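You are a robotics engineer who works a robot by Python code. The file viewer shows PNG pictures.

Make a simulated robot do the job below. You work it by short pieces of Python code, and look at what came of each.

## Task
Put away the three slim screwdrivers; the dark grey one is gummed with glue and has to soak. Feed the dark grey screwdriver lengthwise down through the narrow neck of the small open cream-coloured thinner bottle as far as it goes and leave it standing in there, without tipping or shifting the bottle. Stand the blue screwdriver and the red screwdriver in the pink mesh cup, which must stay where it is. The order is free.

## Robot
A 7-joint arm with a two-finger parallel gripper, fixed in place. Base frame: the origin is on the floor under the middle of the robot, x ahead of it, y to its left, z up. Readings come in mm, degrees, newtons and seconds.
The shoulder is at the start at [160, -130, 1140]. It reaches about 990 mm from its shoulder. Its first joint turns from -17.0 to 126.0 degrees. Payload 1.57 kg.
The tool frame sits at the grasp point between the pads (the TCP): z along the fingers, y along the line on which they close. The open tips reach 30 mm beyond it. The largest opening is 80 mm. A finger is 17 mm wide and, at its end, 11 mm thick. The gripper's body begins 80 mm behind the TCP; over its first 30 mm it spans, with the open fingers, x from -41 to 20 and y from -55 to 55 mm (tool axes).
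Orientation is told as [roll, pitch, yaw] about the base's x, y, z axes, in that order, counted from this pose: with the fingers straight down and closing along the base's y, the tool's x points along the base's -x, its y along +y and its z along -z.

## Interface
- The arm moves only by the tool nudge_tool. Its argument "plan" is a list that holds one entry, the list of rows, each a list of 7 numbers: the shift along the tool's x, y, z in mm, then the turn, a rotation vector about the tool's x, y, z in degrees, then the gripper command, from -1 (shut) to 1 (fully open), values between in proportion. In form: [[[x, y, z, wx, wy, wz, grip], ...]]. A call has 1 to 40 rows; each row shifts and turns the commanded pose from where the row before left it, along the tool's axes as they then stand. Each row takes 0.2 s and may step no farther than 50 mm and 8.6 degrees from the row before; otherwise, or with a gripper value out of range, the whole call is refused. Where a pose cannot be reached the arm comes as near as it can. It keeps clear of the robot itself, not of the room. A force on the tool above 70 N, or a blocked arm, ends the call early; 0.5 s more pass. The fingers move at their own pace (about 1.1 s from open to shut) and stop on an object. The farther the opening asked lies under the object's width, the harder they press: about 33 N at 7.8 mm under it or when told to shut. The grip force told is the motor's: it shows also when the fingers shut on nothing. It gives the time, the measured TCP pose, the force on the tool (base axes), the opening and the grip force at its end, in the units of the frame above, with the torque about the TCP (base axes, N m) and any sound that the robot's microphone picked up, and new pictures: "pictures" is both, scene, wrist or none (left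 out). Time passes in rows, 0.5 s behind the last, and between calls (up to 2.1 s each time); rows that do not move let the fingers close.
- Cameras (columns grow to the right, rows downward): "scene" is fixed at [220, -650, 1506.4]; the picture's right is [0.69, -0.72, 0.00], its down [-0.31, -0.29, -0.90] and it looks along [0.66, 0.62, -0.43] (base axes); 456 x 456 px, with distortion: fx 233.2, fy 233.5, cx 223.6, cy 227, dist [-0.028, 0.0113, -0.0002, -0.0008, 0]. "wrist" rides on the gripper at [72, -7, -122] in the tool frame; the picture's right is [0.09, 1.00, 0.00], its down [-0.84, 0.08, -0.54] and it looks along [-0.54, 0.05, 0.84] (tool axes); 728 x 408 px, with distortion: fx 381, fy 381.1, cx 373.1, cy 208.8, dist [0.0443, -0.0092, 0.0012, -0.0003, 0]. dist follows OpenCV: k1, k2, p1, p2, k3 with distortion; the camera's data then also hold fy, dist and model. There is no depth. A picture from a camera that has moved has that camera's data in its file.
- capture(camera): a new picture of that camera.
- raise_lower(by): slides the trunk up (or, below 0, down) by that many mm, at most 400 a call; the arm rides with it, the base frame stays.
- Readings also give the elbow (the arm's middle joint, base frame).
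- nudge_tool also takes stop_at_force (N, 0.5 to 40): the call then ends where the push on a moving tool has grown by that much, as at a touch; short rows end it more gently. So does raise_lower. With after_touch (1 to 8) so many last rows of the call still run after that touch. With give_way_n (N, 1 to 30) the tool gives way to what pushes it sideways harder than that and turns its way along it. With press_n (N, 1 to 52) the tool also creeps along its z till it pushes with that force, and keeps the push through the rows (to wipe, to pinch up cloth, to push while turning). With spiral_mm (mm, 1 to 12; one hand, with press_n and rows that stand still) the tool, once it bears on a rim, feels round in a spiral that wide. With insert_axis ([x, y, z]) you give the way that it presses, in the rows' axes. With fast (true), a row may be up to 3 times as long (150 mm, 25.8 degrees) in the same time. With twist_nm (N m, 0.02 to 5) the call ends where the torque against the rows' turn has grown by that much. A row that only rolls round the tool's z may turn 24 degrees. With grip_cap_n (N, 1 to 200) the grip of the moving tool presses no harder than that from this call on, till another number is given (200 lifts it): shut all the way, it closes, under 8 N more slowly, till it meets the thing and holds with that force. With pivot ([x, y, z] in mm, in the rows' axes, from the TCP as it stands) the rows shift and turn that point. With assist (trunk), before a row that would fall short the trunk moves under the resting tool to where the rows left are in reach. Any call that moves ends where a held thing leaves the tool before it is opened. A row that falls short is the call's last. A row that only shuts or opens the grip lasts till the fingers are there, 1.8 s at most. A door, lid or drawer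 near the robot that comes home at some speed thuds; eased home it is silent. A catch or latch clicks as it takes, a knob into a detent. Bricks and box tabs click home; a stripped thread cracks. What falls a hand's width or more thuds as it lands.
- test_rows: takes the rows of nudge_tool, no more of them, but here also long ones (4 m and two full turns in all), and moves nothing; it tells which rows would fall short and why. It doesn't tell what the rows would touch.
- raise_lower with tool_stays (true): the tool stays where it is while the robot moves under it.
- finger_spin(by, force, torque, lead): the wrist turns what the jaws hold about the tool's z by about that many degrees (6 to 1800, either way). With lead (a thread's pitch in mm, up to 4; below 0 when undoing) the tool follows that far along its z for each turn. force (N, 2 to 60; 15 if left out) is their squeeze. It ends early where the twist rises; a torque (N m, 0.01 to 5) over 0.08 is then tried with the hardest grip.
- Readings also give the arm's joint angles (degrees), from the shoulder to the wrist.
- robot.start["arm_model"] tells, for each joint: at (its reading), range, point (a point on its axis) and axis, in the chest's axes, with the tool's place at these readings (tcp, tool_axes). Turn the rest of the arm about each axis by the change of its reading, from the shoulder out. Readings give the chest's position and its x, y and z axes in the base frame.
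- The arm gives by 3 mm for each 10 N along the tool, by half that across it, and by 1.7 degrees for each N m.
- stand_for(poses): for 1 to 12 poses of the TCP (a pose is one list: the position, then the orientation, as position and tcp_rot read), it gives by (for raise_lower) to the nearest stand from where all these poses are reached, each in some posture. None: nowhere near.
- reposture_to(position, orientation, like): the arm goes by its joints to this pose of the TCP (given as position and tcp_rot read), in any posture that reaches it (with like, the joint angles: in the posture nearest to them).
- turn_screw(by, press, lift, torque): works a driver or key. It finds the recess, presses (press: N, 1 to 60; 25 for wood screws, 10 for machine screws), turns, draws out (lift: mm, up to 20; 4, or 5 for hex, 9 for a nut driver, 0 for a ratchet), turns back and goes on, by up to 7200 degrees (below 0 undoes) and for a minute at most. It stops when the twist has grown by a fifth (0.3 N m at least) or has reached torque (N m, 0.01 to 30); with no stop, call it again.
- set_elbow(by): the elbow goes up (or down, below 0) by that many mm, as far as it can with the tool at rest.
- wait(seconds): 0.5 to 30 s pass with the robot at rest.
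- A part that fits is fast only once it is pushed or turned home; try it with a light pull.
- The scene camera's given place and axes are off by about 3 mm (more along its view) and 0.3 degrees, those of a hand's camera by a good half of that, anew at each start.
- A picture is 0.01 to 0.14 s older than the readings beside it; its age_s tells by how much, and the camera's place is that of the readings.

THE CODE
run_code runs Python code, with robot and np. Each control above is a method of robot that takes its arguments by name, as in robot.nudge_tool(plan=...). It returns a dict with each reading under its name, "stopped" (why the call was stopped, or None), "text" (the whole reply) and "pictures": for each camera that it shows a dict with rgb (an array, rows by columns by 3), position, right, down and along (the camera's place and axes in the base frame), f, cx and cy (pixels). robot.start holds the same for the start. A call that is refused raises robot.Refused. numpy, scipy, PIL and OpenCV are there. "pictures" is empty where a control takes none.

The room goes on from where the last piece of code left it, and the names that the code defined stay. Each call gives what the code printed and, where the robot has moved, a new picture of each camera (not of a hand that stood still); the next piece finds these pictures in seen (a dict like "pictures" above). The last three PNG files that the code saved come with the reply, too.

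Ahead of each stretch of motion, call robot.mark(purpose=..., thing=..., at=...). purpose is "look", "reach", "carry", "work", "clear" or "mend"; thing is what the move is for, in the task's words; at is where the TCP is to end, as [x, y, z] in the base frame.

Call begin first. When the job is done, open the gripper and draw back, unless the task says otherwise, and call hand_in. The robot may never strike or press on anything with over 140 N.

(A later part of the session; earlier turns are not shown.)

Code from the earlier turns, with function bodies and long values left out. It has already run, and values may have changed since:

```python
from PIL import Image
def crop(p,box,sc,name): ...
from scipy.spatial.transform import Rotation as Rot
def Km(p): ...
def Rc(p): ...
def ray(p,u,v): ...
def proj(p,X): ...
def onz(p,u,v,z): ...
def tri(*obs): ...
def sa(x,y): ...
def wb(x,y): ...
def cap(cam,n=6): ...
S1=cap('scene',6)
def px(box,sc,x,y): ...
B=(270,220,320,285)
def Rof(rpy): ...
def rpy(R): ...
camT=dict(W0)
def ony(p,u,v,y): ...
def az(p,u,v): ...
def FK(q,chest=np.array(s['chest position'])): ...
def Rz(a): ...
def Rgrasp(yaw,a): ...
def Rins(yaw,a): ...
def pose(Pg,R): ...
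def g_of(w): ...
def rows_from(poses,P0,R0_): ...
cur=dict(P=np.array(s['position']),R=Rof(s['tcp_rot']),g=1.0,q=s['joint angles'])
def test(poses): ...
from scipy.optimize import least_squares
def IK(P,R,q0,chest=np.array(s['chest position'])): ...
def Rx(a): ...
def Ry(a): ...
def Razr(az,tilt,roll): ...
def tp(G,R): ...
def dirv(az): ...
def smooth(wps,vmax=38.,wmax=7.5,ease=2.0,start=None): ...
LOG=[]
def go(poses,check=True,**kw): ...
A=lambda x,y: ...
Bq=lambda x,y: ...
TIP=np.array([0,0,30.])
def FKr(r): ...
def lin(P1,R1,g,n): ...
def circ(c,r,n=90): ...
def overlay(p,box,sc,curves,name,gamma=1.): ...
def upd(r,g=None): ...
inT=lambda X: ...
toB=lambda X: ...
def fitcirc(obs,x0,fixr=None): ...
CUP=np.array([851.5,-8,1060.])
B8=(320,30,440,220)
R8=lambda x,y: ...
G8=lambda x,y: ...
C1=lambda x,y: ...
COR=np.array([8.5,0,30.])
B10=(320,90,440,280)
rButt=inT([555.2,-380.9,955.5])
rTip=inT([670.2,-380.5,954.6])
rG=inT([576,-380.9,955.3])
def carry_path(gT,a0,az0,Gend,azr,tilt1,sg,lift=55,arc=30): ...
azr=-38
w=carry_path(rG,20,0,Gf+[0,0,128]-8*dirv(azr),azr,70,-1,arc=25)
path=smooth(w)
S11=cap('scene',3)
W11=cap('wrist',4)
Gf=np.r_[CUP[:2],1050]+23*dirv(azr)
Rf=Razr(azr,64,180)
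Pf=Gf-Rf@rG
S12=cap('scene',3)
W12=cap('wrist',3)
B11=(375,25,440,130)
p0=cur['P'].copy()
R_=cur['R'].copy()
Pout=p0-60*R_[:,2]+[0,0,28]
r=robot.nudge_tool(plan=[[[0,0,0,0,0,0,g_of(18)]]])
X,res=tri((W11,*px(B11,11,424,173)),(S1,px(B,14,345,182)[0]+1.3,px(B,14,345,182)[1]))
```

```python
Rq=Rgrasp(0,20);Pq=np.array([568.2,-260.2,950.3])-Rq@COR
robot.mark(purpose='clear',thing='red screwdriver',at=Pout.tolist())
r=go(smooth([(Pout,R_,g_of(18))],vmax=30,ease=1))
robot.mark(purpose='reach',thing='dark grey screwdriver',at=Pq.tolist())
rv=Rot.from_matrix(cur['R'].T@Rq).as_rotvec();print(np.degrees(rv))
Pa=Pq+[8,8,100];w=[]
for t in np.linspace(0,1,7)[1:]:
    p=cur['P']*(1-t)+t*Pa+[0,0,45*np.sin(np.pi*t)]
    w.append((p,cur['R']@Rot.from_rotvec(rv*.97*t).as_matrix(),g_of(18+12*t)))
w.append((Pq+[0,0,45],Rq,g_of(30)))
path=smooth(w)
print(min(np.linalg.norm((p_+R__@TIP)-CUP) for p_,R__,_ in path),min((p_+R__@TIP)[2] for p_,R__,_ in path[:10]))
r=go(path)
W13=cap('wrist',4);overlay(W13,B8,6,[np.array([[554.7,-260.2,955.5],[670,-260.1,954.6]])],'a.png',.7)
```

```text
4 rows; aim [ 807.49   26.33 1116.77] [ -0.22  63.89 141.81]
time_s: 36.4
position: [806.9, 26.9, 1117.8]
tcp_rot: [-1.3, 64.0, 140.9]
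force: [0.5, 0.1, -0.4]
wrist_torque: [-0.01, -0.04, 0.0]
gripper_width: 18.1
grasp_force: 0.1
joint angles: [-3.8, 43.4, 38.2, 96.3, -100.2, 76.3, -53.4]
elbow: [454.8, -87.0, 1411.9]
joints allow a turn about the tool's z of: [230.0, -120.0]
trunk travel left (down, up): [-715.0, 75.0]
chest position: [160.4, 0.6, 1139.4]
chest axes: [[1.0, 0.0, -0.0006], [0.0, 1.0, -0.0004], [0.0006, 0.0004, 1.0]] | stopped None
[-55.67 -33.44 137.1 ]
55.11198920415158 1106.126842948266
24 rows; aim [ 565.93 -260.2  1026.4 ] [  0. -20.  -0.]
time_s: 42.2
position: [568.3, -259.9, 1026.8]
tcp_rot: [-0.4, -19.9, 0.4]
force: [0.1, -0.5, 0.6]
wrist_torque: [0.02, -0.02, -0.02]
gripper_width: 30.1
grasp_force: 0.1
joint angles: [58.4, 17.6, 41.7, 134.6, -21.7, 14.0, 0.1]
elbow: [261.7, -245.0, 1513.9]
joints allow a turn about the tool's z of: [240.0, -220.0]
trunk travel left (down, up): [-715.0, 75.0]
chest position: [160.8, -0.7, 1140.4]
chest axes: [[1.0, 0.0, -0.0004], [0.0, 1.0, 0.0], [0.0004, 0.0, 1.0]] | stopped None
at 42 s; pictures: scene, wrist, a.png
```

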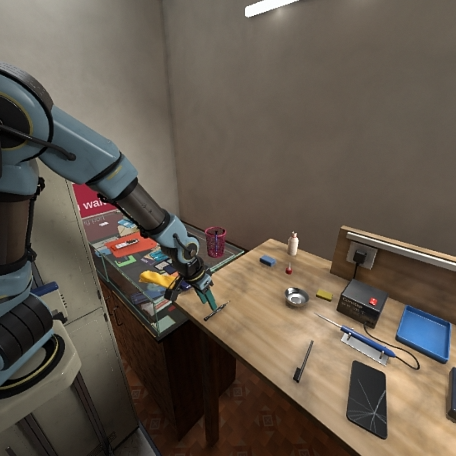

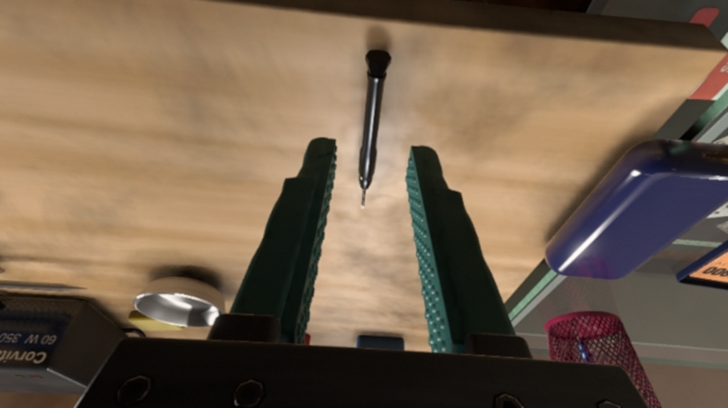

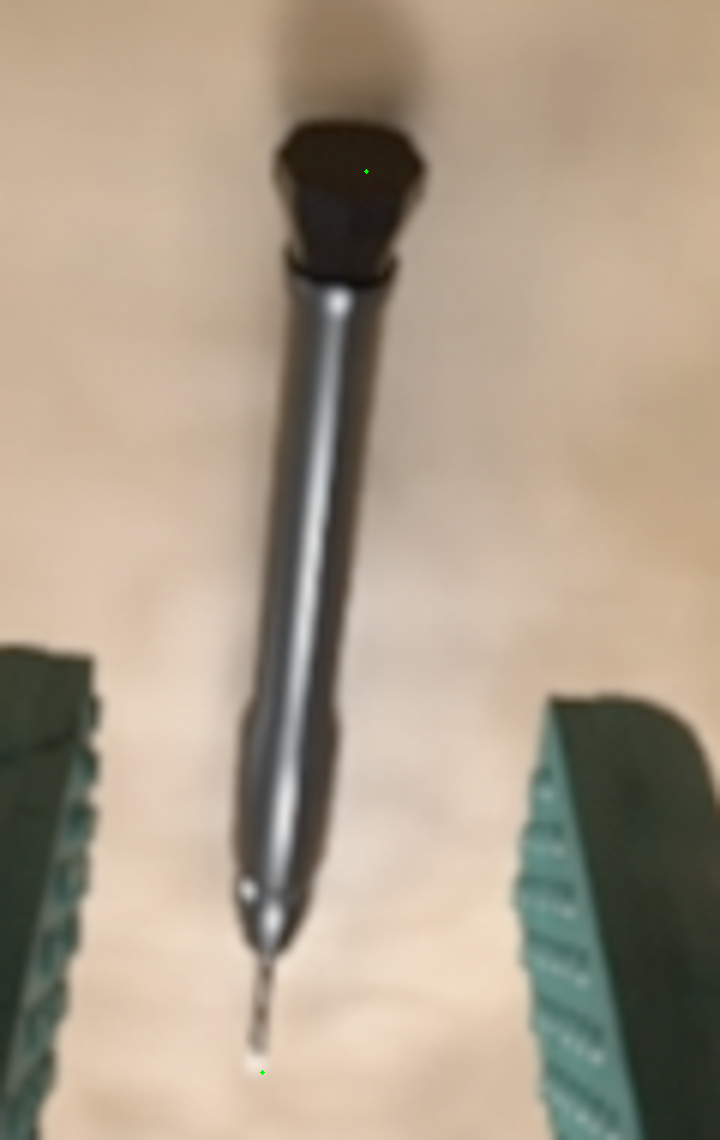

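```python
Q13=lambda x,y:(W13,*px(B8,6,x,y))
print(tri(Q13(351,162),G8(724,122),C1(857,192)),tri(Q13(257,1069),G8(105,963)),tri(Q13(268,950),G8(197,843),C1(938,620)))
print(cur['P'],W13['position']-cur['R']@np.array([72,-7,-122]))
M=np.array([1087,-256,1056.])
sav=dict(cur)
for sg in (-1,1):
  for azb in (-22,-17,-12,-7,0,7):
    cur['P']=Pq;cur['R']=Rq
    w=carry_path(rG,20,0,M+[0,0,115],azb,70,sg,arc=25);path=smooth(w);cur.update(sav)
    Rb=w[-1][1]
    t=test([(Pq,Rq,0)]+path+[(M+[0,0,55]-Rb@rG,Rb,-1),(M+[0,0,10]-Rb@rG,Rb,-1),(M+[8,0,5]-Rb@rG,Rb,-1)])['text']
    q,e=IK(M+[0,0,55]-Rb@rG,Rb,[15,65,20,35,-90,20,-80] if sg<0 else [15,65,20,35,90,20,80])
    print(sg,azb,len(path),t[:140],q,round(e,1))
```

```text
(array([ 554.73, -260.57,  954.79]), array([0.8 , 0.43, 0.51])) (array([ 669.71, -260.67,  954.88]), array([0.38, 0.38])) (array([ 645.85, -260.55,  955.67]), array([0.73, 0.2 , 0.91]))
[ 567.63 -260.35 1027.47] [ 566.5  -259.95 1027.05]
-1 -22 26 every row is in reach [   9.27   60.06   14.35   55.52 -108.45   24.13  -75.38] 0.0
-1 -17 26 every row is in reach [  13.39   59.61   19.5    57.72 -117.14   20.59  -73.01] 0.1
-1 -12 27 every row is in reach [  18.63   60.3    27.29   58.95 -124.76   17.89  -73.99] 0.1
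-1 -7 27 every row is in reach [  23.6    61.85   35.08   59.27 -129.01   14.79  -78.53] 0.1
-1 0 28 every row is in reach [  28.3    64.17   41.99   58.17 -126.53    8.35  -90.25] 0.1
-1 7 28 every row is in reach [  25.16   62.41   29.56   55.22 -103.88   -6.11 -106.45] 0.1
1 -22 30 every row is in reach [  6.51  59.59   8.01  55.54  74.44 -21.53 106.69] 0.1
1 -17 29 every row is in reach [ 12.5   59.35  17.47  57.75  63.24 -19.79 108.21] 0.1
1 -12 29 every row is in reach [ 18.9   60.42  27.94  58.98  55.24 -18.14 105.49] 0.1
1 -7 28 every row is in reach [ 24.32  62.31  36.91  59.3   51.54 -15.48  99.4 ] 0.1
1 0 28 every row is in reach [29.06 64.8  44.14 58.2  55.61 -9.2  85.8 ] 0.1
1 7 27 every row is in reach [19.46 60.32 15.66 55.27 91.39 12.15 69.07] 0.0
at 42 s; pictures: scene, wrist
```

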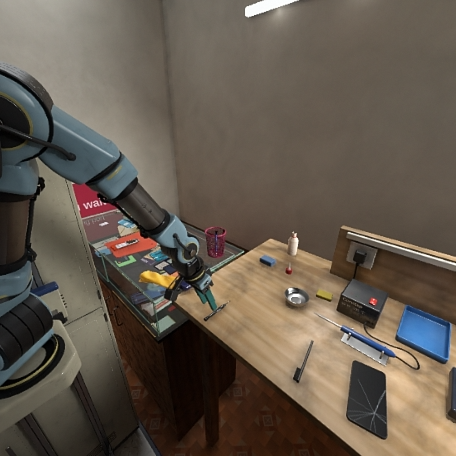

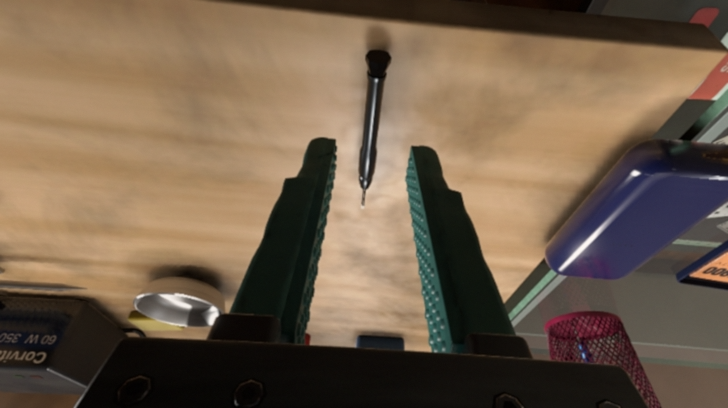

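```python
cur['P']=np.array([566.9,-260.1,1027.1]);cur['R']=Rot.from_matrix([cur['R'],Rq]).mean().as_matrix()
Pq=np.array([567.8,-260.5,950.2])-Rq@COR
robot.mark(purpose='reach',thing='dark grey screwdriver',at=Pq.tolist())
r=go(smooth([(Pq+[0,0,5],Rq,g_of(24))],vmax=22,ease=1))
cur['P']=(cur['P']+Pq+[0,0,5])/2;cur['R']=Rot.from_matrix([cur['R'],Rq]).mean().as_matrix()
r=go(lin(Pq,Rq,g_of(24),4),stop_at_force=3)
print('corner',toB(COR))
W14=cap('wrist',4);overlay(W14,B10,6,[],'a.png',.7)
```

```text
4 rows; aim [ 565.53 -260.5   986.3 ] [ -0. -20.  -0.]
time_s: 43.4
position: [566.1, -259.2, 986.4]
tcp_rot: [-0.3, -19.8, -0.2]
force: [0.3, 0.3, 0.5]
wrist_torque: [-0.03, -0.01, 0.0]
gripper_width: 24.7
grasp_force: 0.1
joint angles: [46.1, 21.4, 28.1, 136.3, -27.9, 6.7, 6.2]
elbow: [296.8, -244.7, 1501.0]
joints allow a turn about the tool's z of: [260.0, -220.0]
trunk travel left (down, up): [-715.0, 75.0]
chest position: [160.8, -0.7, 1140.4]
chest axes: [[1.0, 0.0, -0.0004], [0.0, 1.0, 0.0], [0.0004, 0.0, 1.0]] | stopped None
4 rows; aim [ 565.53 -260.5   981.3 ] [ -0. -20.   0.]
time_s: 44.7
position: [565.3, -261.0, 981.5]
tcp_rot: [0.1, -20.2, 0.1]
force: [-0.1, -0.6, 1.6]
wrist_torque: [0.04, -0.01, 0.0]
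gripper_width: 24.7
grasp_force: 0.1
joint angles: [46.2, 22.2, 27.7, 136.5, -28.4, 5.5, 5.7]
elbow: [299.8, -249.1, 1499.6]
joints allow a turn about the tool's z of: [260.0, -220.0]
trunk travel left (down, up): [-715.0, 75.0]
chest position: [160.8, -0.7, 1140.4]
chest axes: [[1.0, 0.0, -0.0004], [0.0, 1.0, 0.0], [0.0004, 0.0, 1.0]] | stopped None
corner [ 567.66 -261.21  950.96]
at 45 s; pictures: scene, wrist, a.png
```

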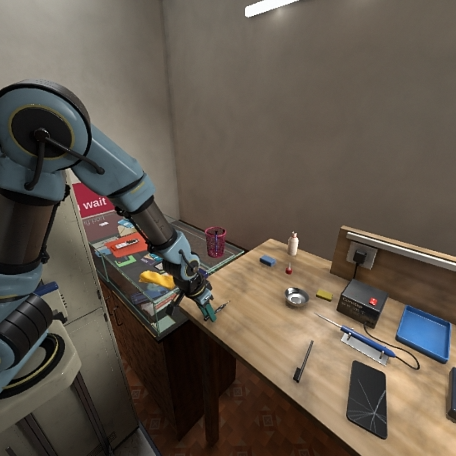

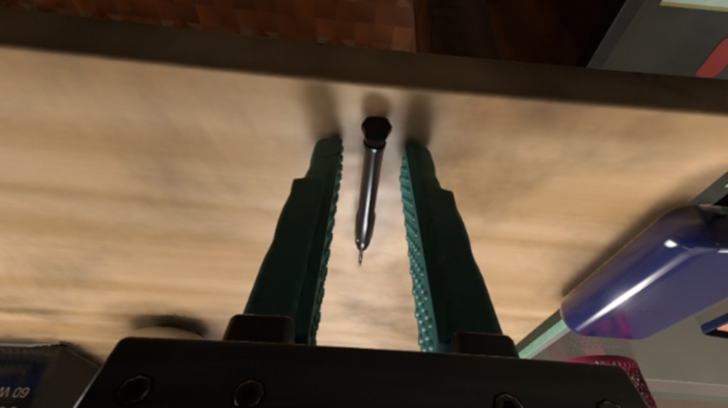

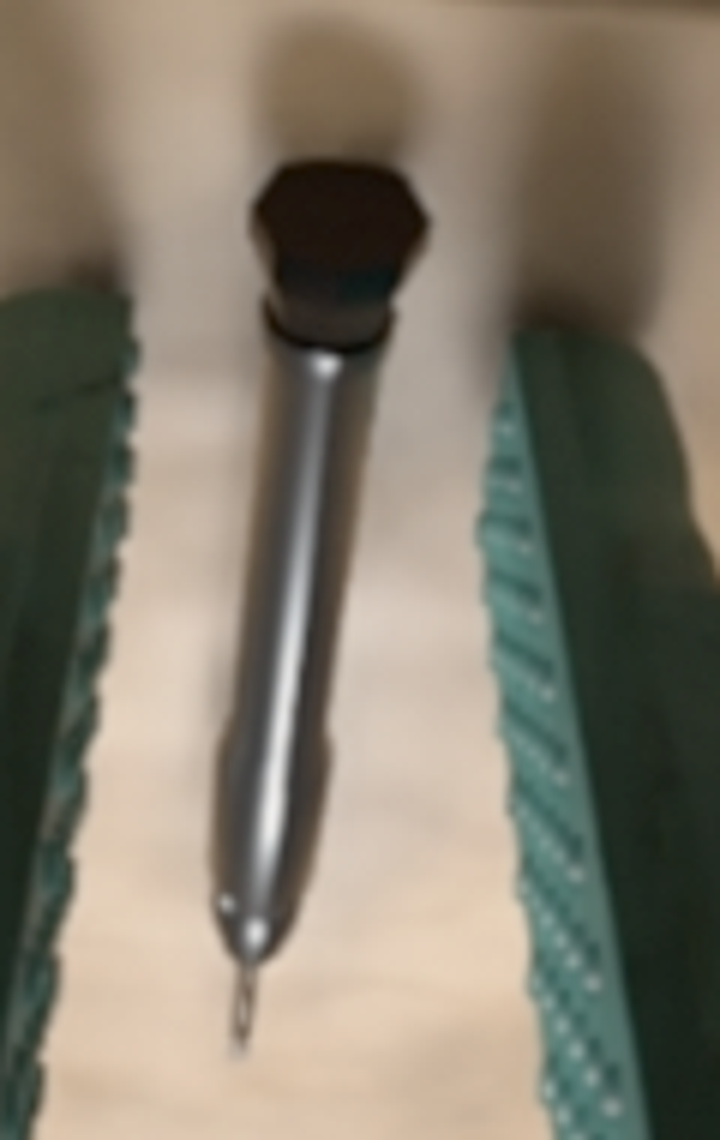

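```python
r=robot.nudge_tool(plan=[[[0,0,0,0,0,0,-1]]]);upd(r,-1);print(r['text'])
W15=cap('wrist',4);overlay(W15,B10,6,[],'a.png',.7)
gButt=inT([554.7,-260.5,955.3]);gTip=inT([669.8,-260.5,954.9]);print(gButt,gTip)
for W in (W14,W15): print(W['position'],W['along']*100)
```

```text
time_s: 45.9
position: [565.3, -261.8, 981.2]
tcp_rot: [0.2, -20.0, 0.2]
force: [-1.1, 0.8, 1.3]
mean force: [-0.11, -0.01, 0.67]
wrist_torque: [0.02, -0.02, 0.03]
gripper_width: 9.0
grasp_force: 21.0
joint angles: [46.4, 22.3, 27.9, 136.3, -28.3, 5.8, 5.6]
elbow: [299.1, -250.0, 1499.8]
joints allow a turn about the tool's z of: [260.0, -220.0]
trunk travel left (down, up): [-715.0, 75.0]
chest position: [160.7, -0.7, 1140.5]
chest axes: [[1.0, 0.0, -0.0004], [0.0, 1.0, 0.0], [0.0004, 0.0, 1.0]]
[19.27  1.44 21.4 ] [-88.76   1.02  61.12]
[ 454.4 -267.4 1070.4] [ 79.4    5.36 -60.55]
[ 456.1 -266.8 1071.4] [ 79.43   5.53 -60.49]
at 46 s; pictures: scene, wrist, a.png
```

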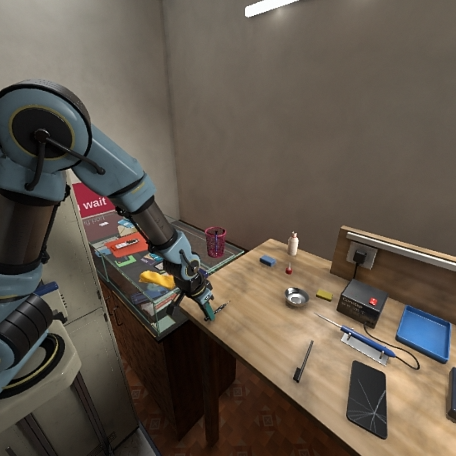

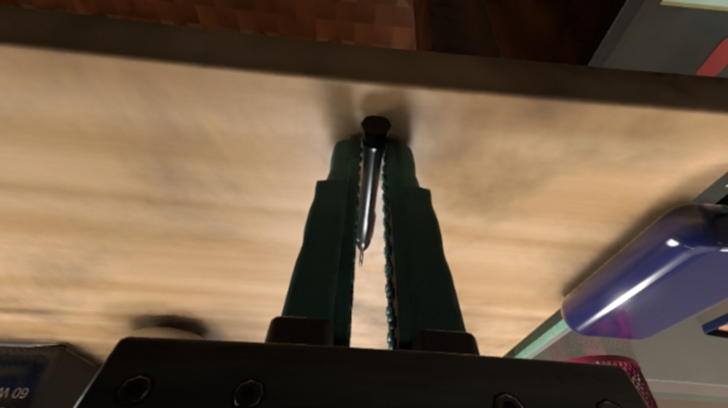

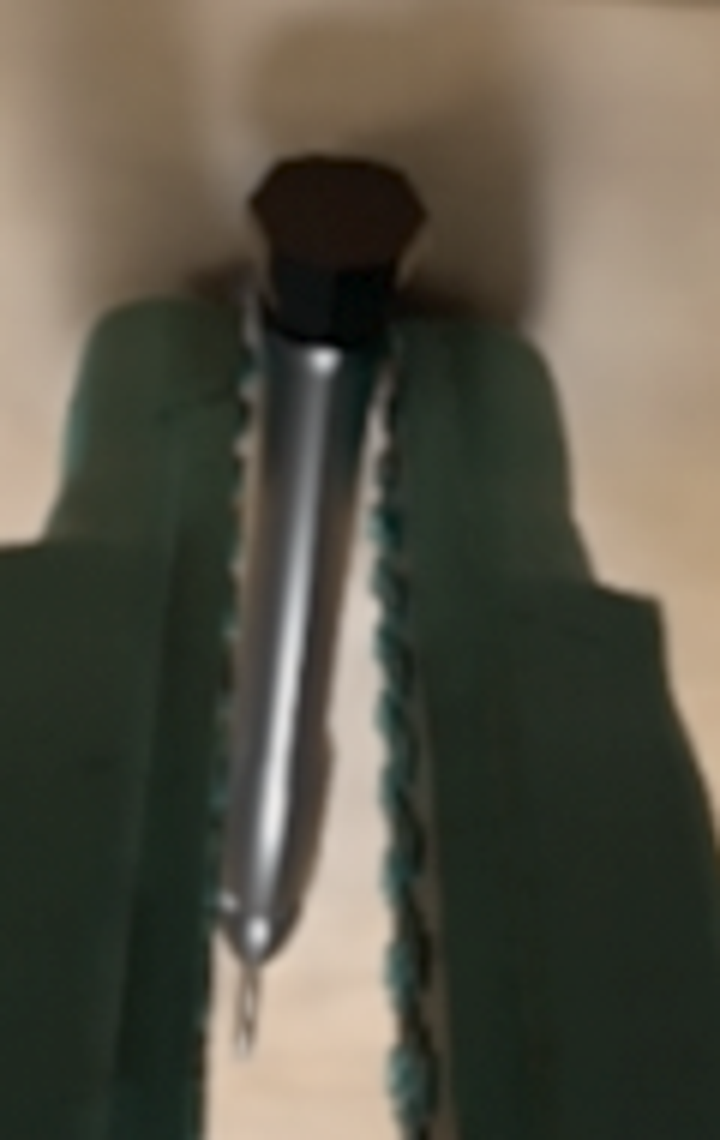

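```python
camN=dict(camT);camN['position']=np.array([72.,-7,-122])
def camAt(P,R,rgb=None):
    c=dict(camN);c['position']=P+R@camN['position']
    for k in('right','down','along'):c[k]=R@camN[k]
    if rgb is not None:c['rgb']=rgb
    return c
ub=px(B10,6,338,210);ut=px(B10,6,243,1055)
o,db=ray(camN,*ub);_,dt=ray(camN,*ut)
def f(x):
    v=dt*x[1]-db*x[0];return [np.linalg.norm(v)-115,np.degrees(np.arctan2(v[2],-v[0]))-20.3]
x=least_squares(f,[150,240]).x;gButt=o+db*x[0];gTip=o+dt*x[1];gD=(gTip-gButt)/115;print(gButt,gTip,gD*100)
gG=gButt+20*gD
azb=-17
Rb0=Razr(azb,70,180);ax=np.cross(Rb0@gD,[0,0,-1]);Rb=Rot.from_rotvec(ax).as_matrix()@Rb0;print(Rb@gD,np.degrees(ax))
Tl=M+[0,0,30]-110*dirv(azb)-95*dirv(azb+90);print(Tl)
Pl=Tl-Rb@gTip
bot=lambda M,rb=21.3,ro=10.1,ri=7.2:[circ(M,ro,24),circ(M,ri,24),circ([M[0],M[1],950],rb,40)]
overlay(camAt(Pl,Rb,W15['rgb']),(0,0,728,408),1.5,bot(M),'a.png')
w=carry_path(gG,20,0,Pl+Rb@gG,azb,70,-1,arc=20);w[-1]=(Pl,Rb,-1);path=smooth(w)
for p_,R_,g_ in path[::2]: print(p_+R_@gTip, p_+R_@np.array([72,-7,-122]),p_-225*R_[:,2])
print(test(path+[(M+[0,0,15]-Rb@gTip,Rb,-1),(M+[0,0,-88]-Rb@gTip,Rb,-1)])['text'])
```

```text
[19.07 -1.   20.98] [-88.78  -0.49  60.88] [-93.79   0.45  34.69]
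[ 0. -0. -1.] [0.33 0.21 0.  ]
[ 954.03 -314.69 1086.  ]
[ 669.85 -261.6   964.78] [ 456.32 -269.5  1081.75] [ 488.77 -262.23 1203.15]
[ 678.85 -255.54 1020.34] [ 467.47 -270.43 1140.49] [ 500.27 -251.73 1260.56]
[ 710.48 -244.2  1039.24] [ 506.49 -274.14 1168.96] [ 536.52 -228.47 1282.34]
[ 738.34 -234.82 1058.82] [ 544.49 -276.26 1200.4 ] [ 566.89 -206.19 1302.53]
[ 763.53 -228.39 1074.98] [ 581.83 -277.02 1229.77] [ 592.15 -186.74 1316.86]
[ 786.63 -225.65 1087.04] [ 618.3  -276.71 1255.54] [ 612.92 -171.75 1324.79]
[ 808.44 -227.1  1095.15] [ 653.84 -275.67 1277.02] [ 630.18 -162.51 1326.8 ]
[ 829.88 -232.96 1099.49] [ 688.46 -274.23 1293.49] [ 645.17 -159.91 1323.44]
[ 851.6  -243.15 1100.57] [ 721.94 -272.83 1304.64] [ 658.93 -164.45 1315.73]
[ 874.25 -257.27 1099.46] [ 754.15 -271.88 1310.88] [ 672.62 -176.15 1305.31]
[ 898.85 -274.77 1095.19] [ 785.4  -271.64 1310.73] [ 687.83 -194.43 1291.72]
[ 925.98 -294.65 1091.52] [ 816.29 -272.82 1307.92] [ 706.07 -218.86 1279.95]
[ 950.05 -311.89 1086.78] [ 841.07 -275.07 1301.49] [ 723.65 -242.54 1269.92]
every row is in reach
at 46 s; pictures: scene, wrist, a.png
```

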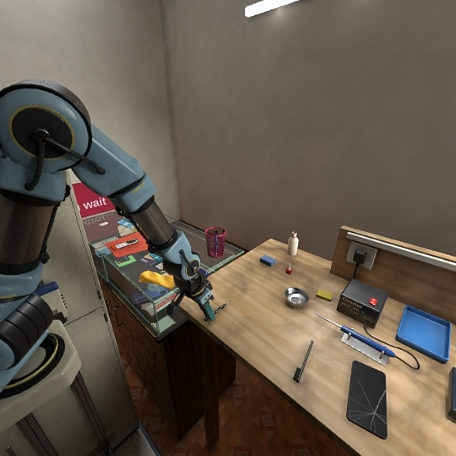

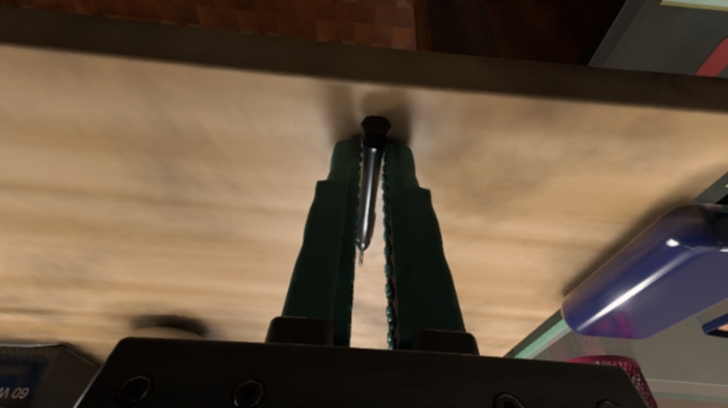

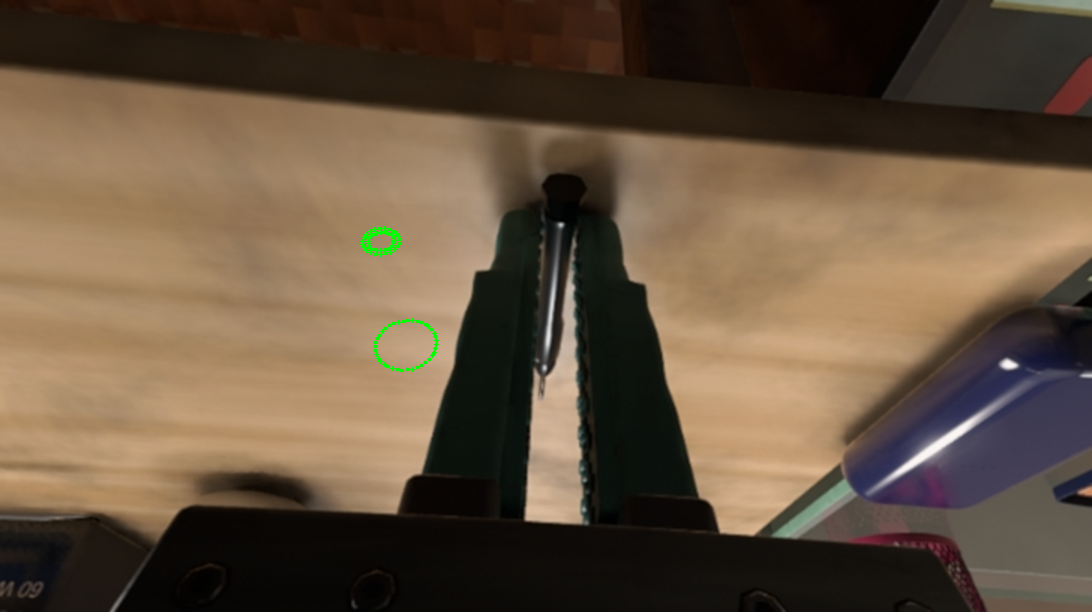

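```python
cur['P']=np.array([565.2,-260.9,981.3]);cur['R']=Rot.from_matrix([cur['R'],Rq]).mean().as_matrix()
Tl=M+[0,0,25]-105*dirv(azb)-88*dirv(azb+90);Pl=Tl-Rb@gTip
w=carry_path(gG,20,0,Pl+Rb@gG,azb,70,-1,arc=20);w[-1]=(Pl,Rb,-1);path=smooth(w)
robot.mark(purpose='carry',thing='dark grey screwdriver',at=(M+[0,0,-85]-Rb@gTip).tolist())
r=go(path)
W16=cap('wrist',6);S16=cap('scene',3);r16=r
def est(r,W):
    p1,R1=FKr(r);R2=Rof(r['tcp_rot']);U,_,Vt=np.linalg.svd(Rc(W)@Rc(camN).T);R3=U@Vt;p3=W['position']-R3@camN['position']
    for p,R in((p1,R1),(np.array(r['position']),R2),(p3,R3)): print('  ',p,Rot.from_matrix(R@Rb.T).as_rotvec(degrees=True),'tip',p+R@gTip)
    return (p1+r['position']+p3)/3,Rot.from_matrix([R1,R2,R3]).mean().as_matrix()
E16=est(r,W16)
B16=(215,130,315,265);overlay(W16,B16,8,bot(M),'a.png',.9);overlay(W16,B10,6,[np.array([E16[0]+E16[1]@gTip])],'b.png',.7)
```

```text
26 rows; aim [ 935.43 -302.68 1185.39] [ -0.74  69.7  162.31]
time_s: 51.6
position: [933.6, -302.3, 1185.5]
tcp_rot: [-0.5, 69.5, 162.2]
force: [0.3, 0.5, 0.2]
wrist_torque: [0.0, 0.0, 0.01]
gripper_width: 9.0
grasp_force: 21.8
joint angles: [28.8, 38.9, 26.9, 89.3, -139.3, 22.8, -50.6]
elbow: [411.3, -253.6, 1432.5]
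joints allow a turn about the tool's z of: [320.0, -160.0]
trunk travel left (down, up): [-715.0, 75.0]
chest position: [161.0, -0.7, 1140.3]
chest axes: [[1.0, 0.0, -0.0006], [0.0, 1.0, 0.0], [0.0006, 0.0, 1.0]] | stopped None
   [ 934.69 -303.37 1187.49] [ 0.07  0.11 -0.2 ] tip [ 959.89 -310.09 1083.05]
   [ 933.6 -302.3 1185.5] [-0.02  0.21 -0.33] tip [ 958.6  -309.25 1081.02]
   [ 934.99 -302.52 1185.91] [-0.05  0.02 -0.17] tip [ 960.36 -309.47 1081.53]
at 52 s; pictures: scene, wrist, a.png, b.png
```

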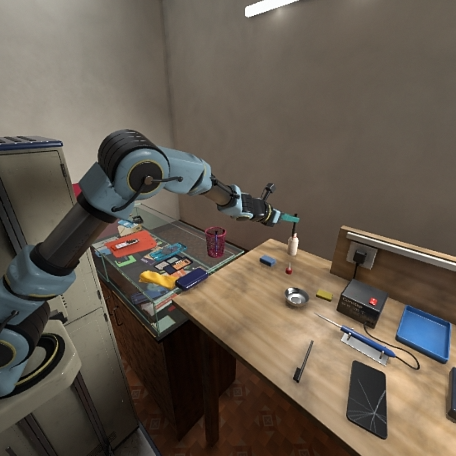

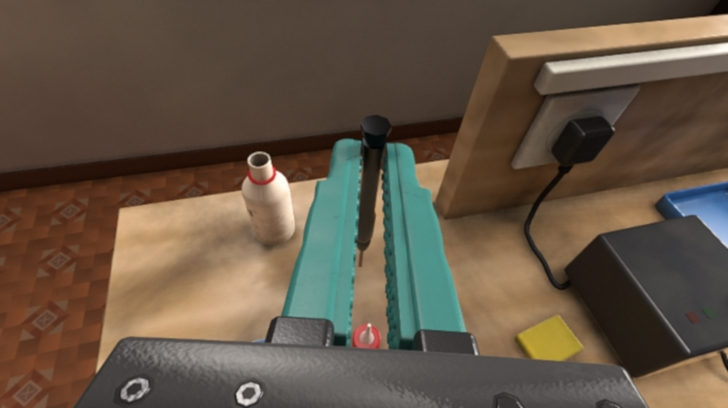

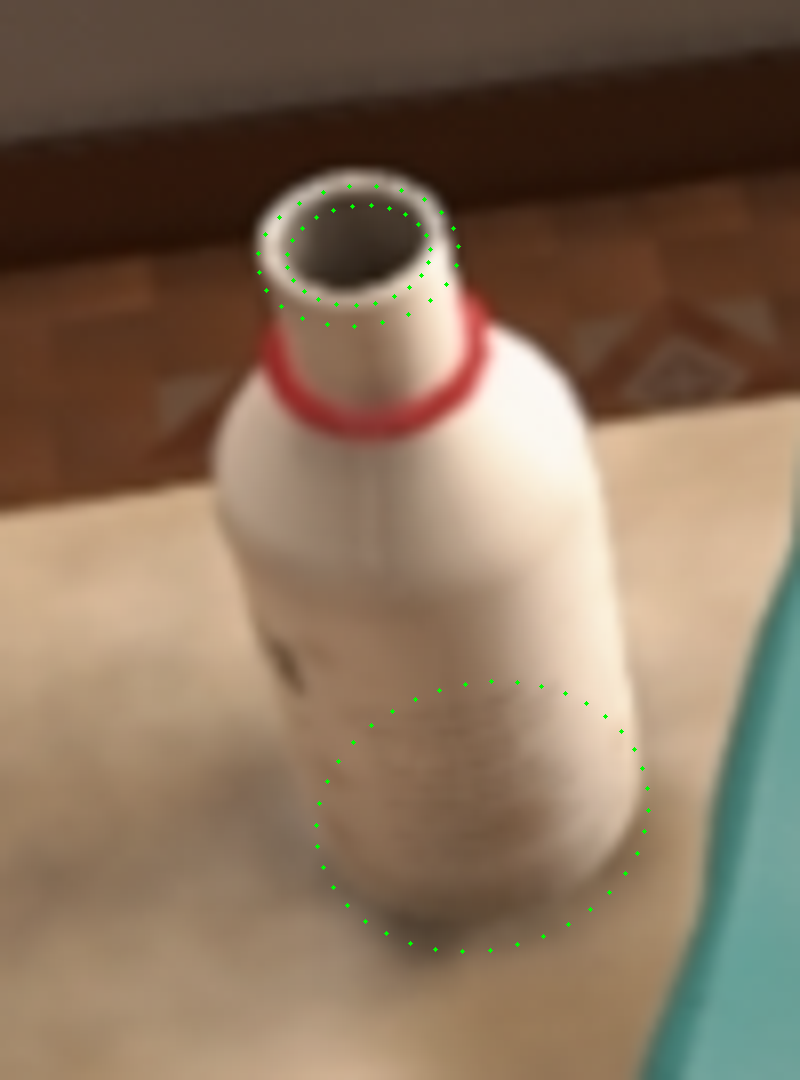

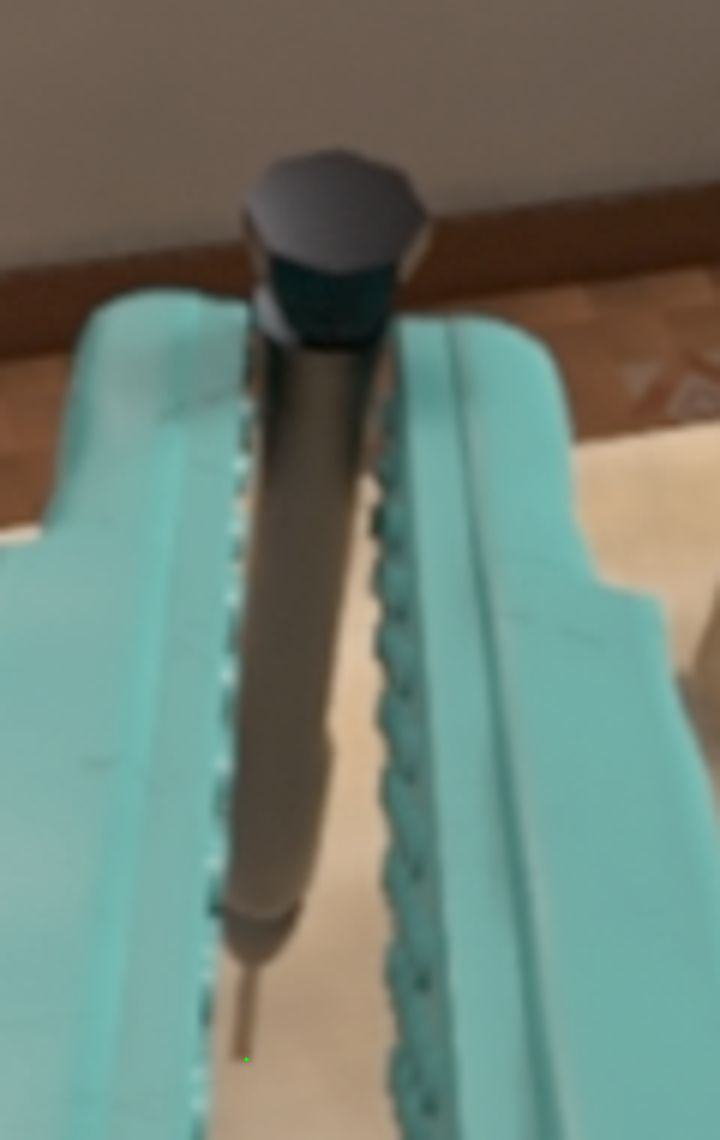

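```python
r11=[q for q in LOG if abs(q['time_s']-31.7)<.06][0]
E11=est(r11,W11)
C11=camAt(*E11,W11['rgb']);C16=camAt(*E16,W16['rgb'])
m11=px(B11,11,424,173);m16=px(B16,8,353,240)
print(tri((W11,*m11),(W16,*m16)));X,res=tri((C11,*m11),(C16,*m16));print(X,res)
f=lambda x,y:onz(C16,*px(B16,8,x,y),X[2])
print('outer',np.linalg.norm(f(257,248)-f(450,232)),'inner',np.linalg.norm(f(281,247)-f(426,234)),np.linalg.norm(f(358,191)-f(348,289)))
# table-level check points
crop(W11,(275,110,305,140),20,'a.png');crop(W16,(105,193,135,223),20,'b.png')
im=Image.new('RGB',(1200,1200))
for i,(W,b) in enumerate([(W11,(275,110,305,140)),(W16,(105,193,135,223)),(W11,(480,60,510,90)),(W16,(428,198,458,228))]):
    im.paste(Image.fromarray(W['rgb']).crop(b).resize((600,600),Image.BICUBIC),((i%2)*600,(i//2)*600))
im.save('a.png')
overlay(C16,B16,8,bot(X,20.7,9.9),'b.png',.9);overlay(C11,B11,11,bot(X,20.7,9.9),'c.png',.9)
```

```text
[ 841.57   -2.77 1186.48] [ -0.47  -0.21 -21.35] tip [ 862.99  -19.24 1082.28]
   [ 841.9   -0.5 1186.4] [ -0.55  -0.28 -21.18] tip [ 863.47  -17.08 1082.24]
   [ 841.58   -0.66 1187.02] [ -0.56  -0.18 -21.22] tip [ 862.96  -17.24 1082.83]
(array([1087.45, -255.81, 1057.07]), array([0.48, 0.48]))
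[1086.98 -256.04 1057.1 ] [0.42 0.42]
outer 19.418557006994007 inner 14.59187246261469 14.074782962496068
at 52 s; pictures: a.png, b.png, c.png
```

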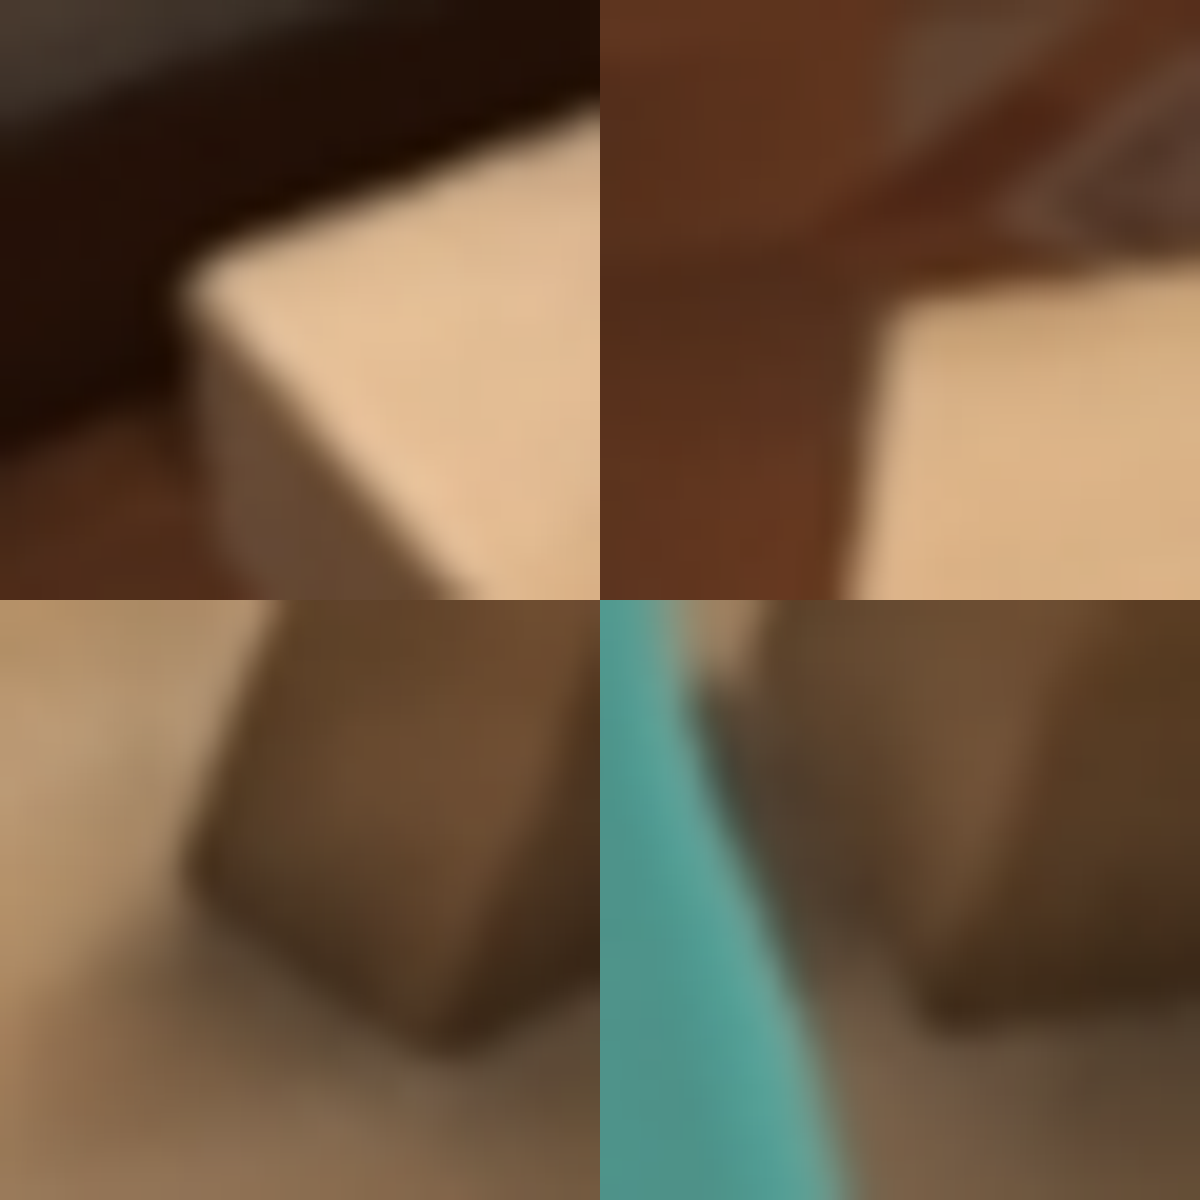

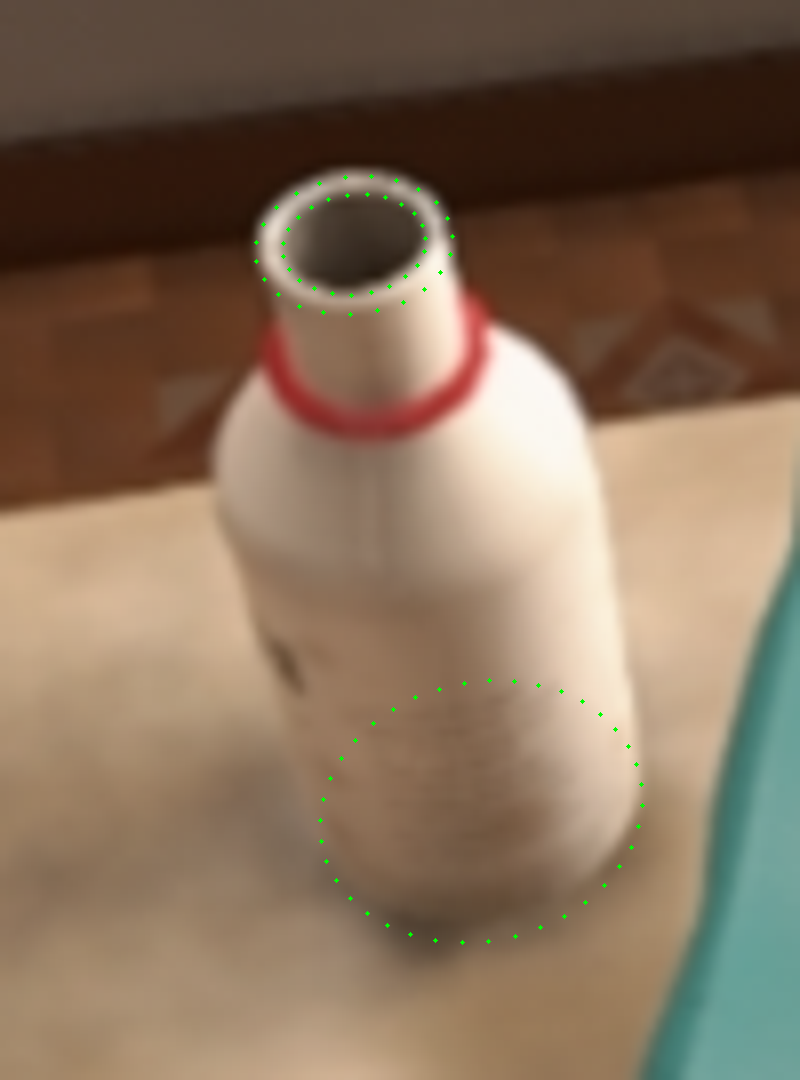

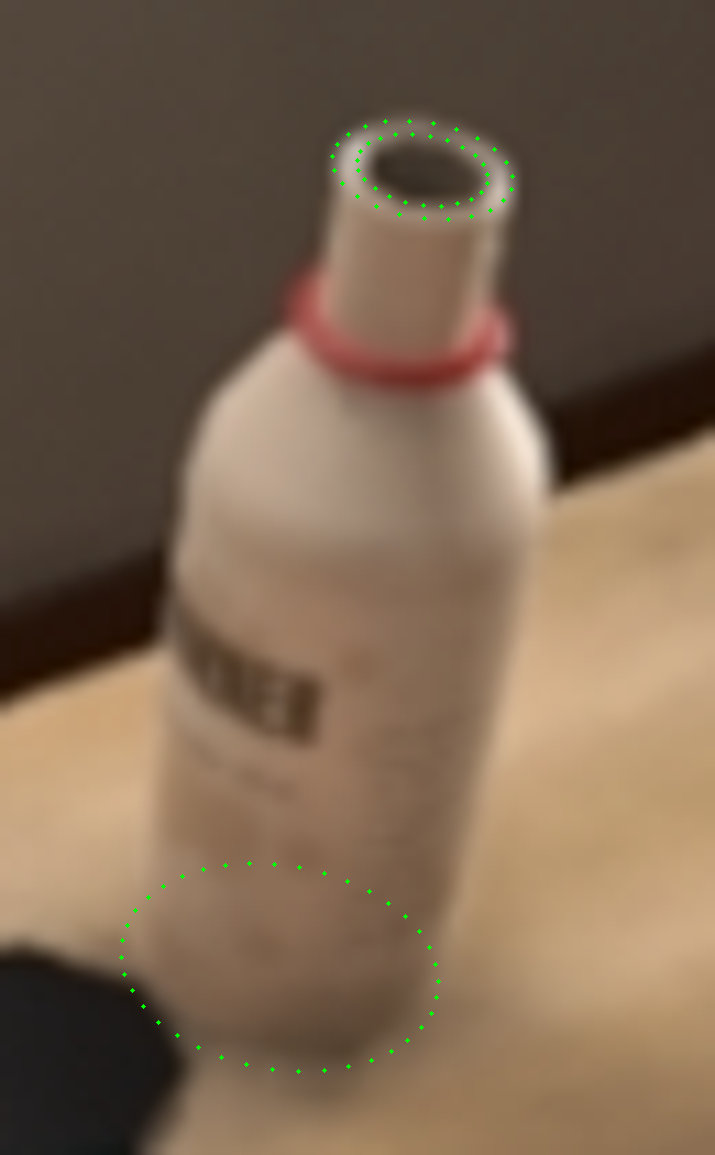

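```python
print(tri((C11,*px((275,110),20,180,278)),(C16,*px((105,193),20,290,301))))
print(tri((C11,*px((480,60),20,440,463)),(C16,*px((428,198),20,335,437))))
M=np.array([1087.2,-256.0,1057.2])
cur['P'],cur['R']=E16
Pm=M+[0,0,8]-Rb@gTip
r=go(smooth([(Pm+[-12,-5,11],Rb,-1),(Pm,Rb,-1)],vmax=26,ease=1.5))
W17=cap('wrist',6);S17=cap('scene',4);r17=r;E17=est(r,W17);C17=camAt(*E17,W17['rgb'])
B17=(330,200,410,340);overlay(C17,B17,9,bot(M,20.7,9.9),'a.png',.9)
overlay(S17,(265,185,325,265),14,[toB([gTip,gButt]),np.array([M])],'b.png',.8)
```

```text
(array([1149.08, -104.8 ,  950.21]), array([0.73, 0.73]))
(array([1059.39, -440.34,  952.27]), array([0.77, 0.77]))
8 rows; aim [1061.77 -249.23 1169.59] [ -0.74  69.7  162.31]
time_s: 54.2
position: [1061.9, -249.1, 1170.3]
tcp_rot: [-1.2, 69.8, 162.1]
force: [0.7, 0.5, -0.4]
wrist_torque: [-0.01, 0.01, 0.01]
gripper_width: 9.0
grasp_force: 21.1
joint angles: [10.1, 55.6, 12.0, 55.4, -97.5, 15.9, -86.7]
elbow: [509.0, -184.7, 1335.8]
joints allow a turn about the tool's z of: [310.0, -80.0]
trunk travel left (down, up): [-715.0, 75.0]
chest position: [161.5, -0.7, 1139.4]
chest axes: [[1.0, 0.0, -0.0007], [0.0, 1.0, -0.0001], [0.0007, 0.0001, 1.0]] | stopped None
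   [1062.28 -249.79 1171.34] [ 0.14 -0.2   0.3 ] tip [1088.11 -256.17 1067.03]
   [1061.9 -249.1 1170.3] [ 0.12 -0.15  0.23] tip [1087.62 -255.55 1065.97]
   [1061.44 -248.63 1170.95] [ 0.02 -0.23  0.28] tip [1087.32 -255.24 1066.66]
at 54 s; pictures: scene, wrist, a.png, b.png
```

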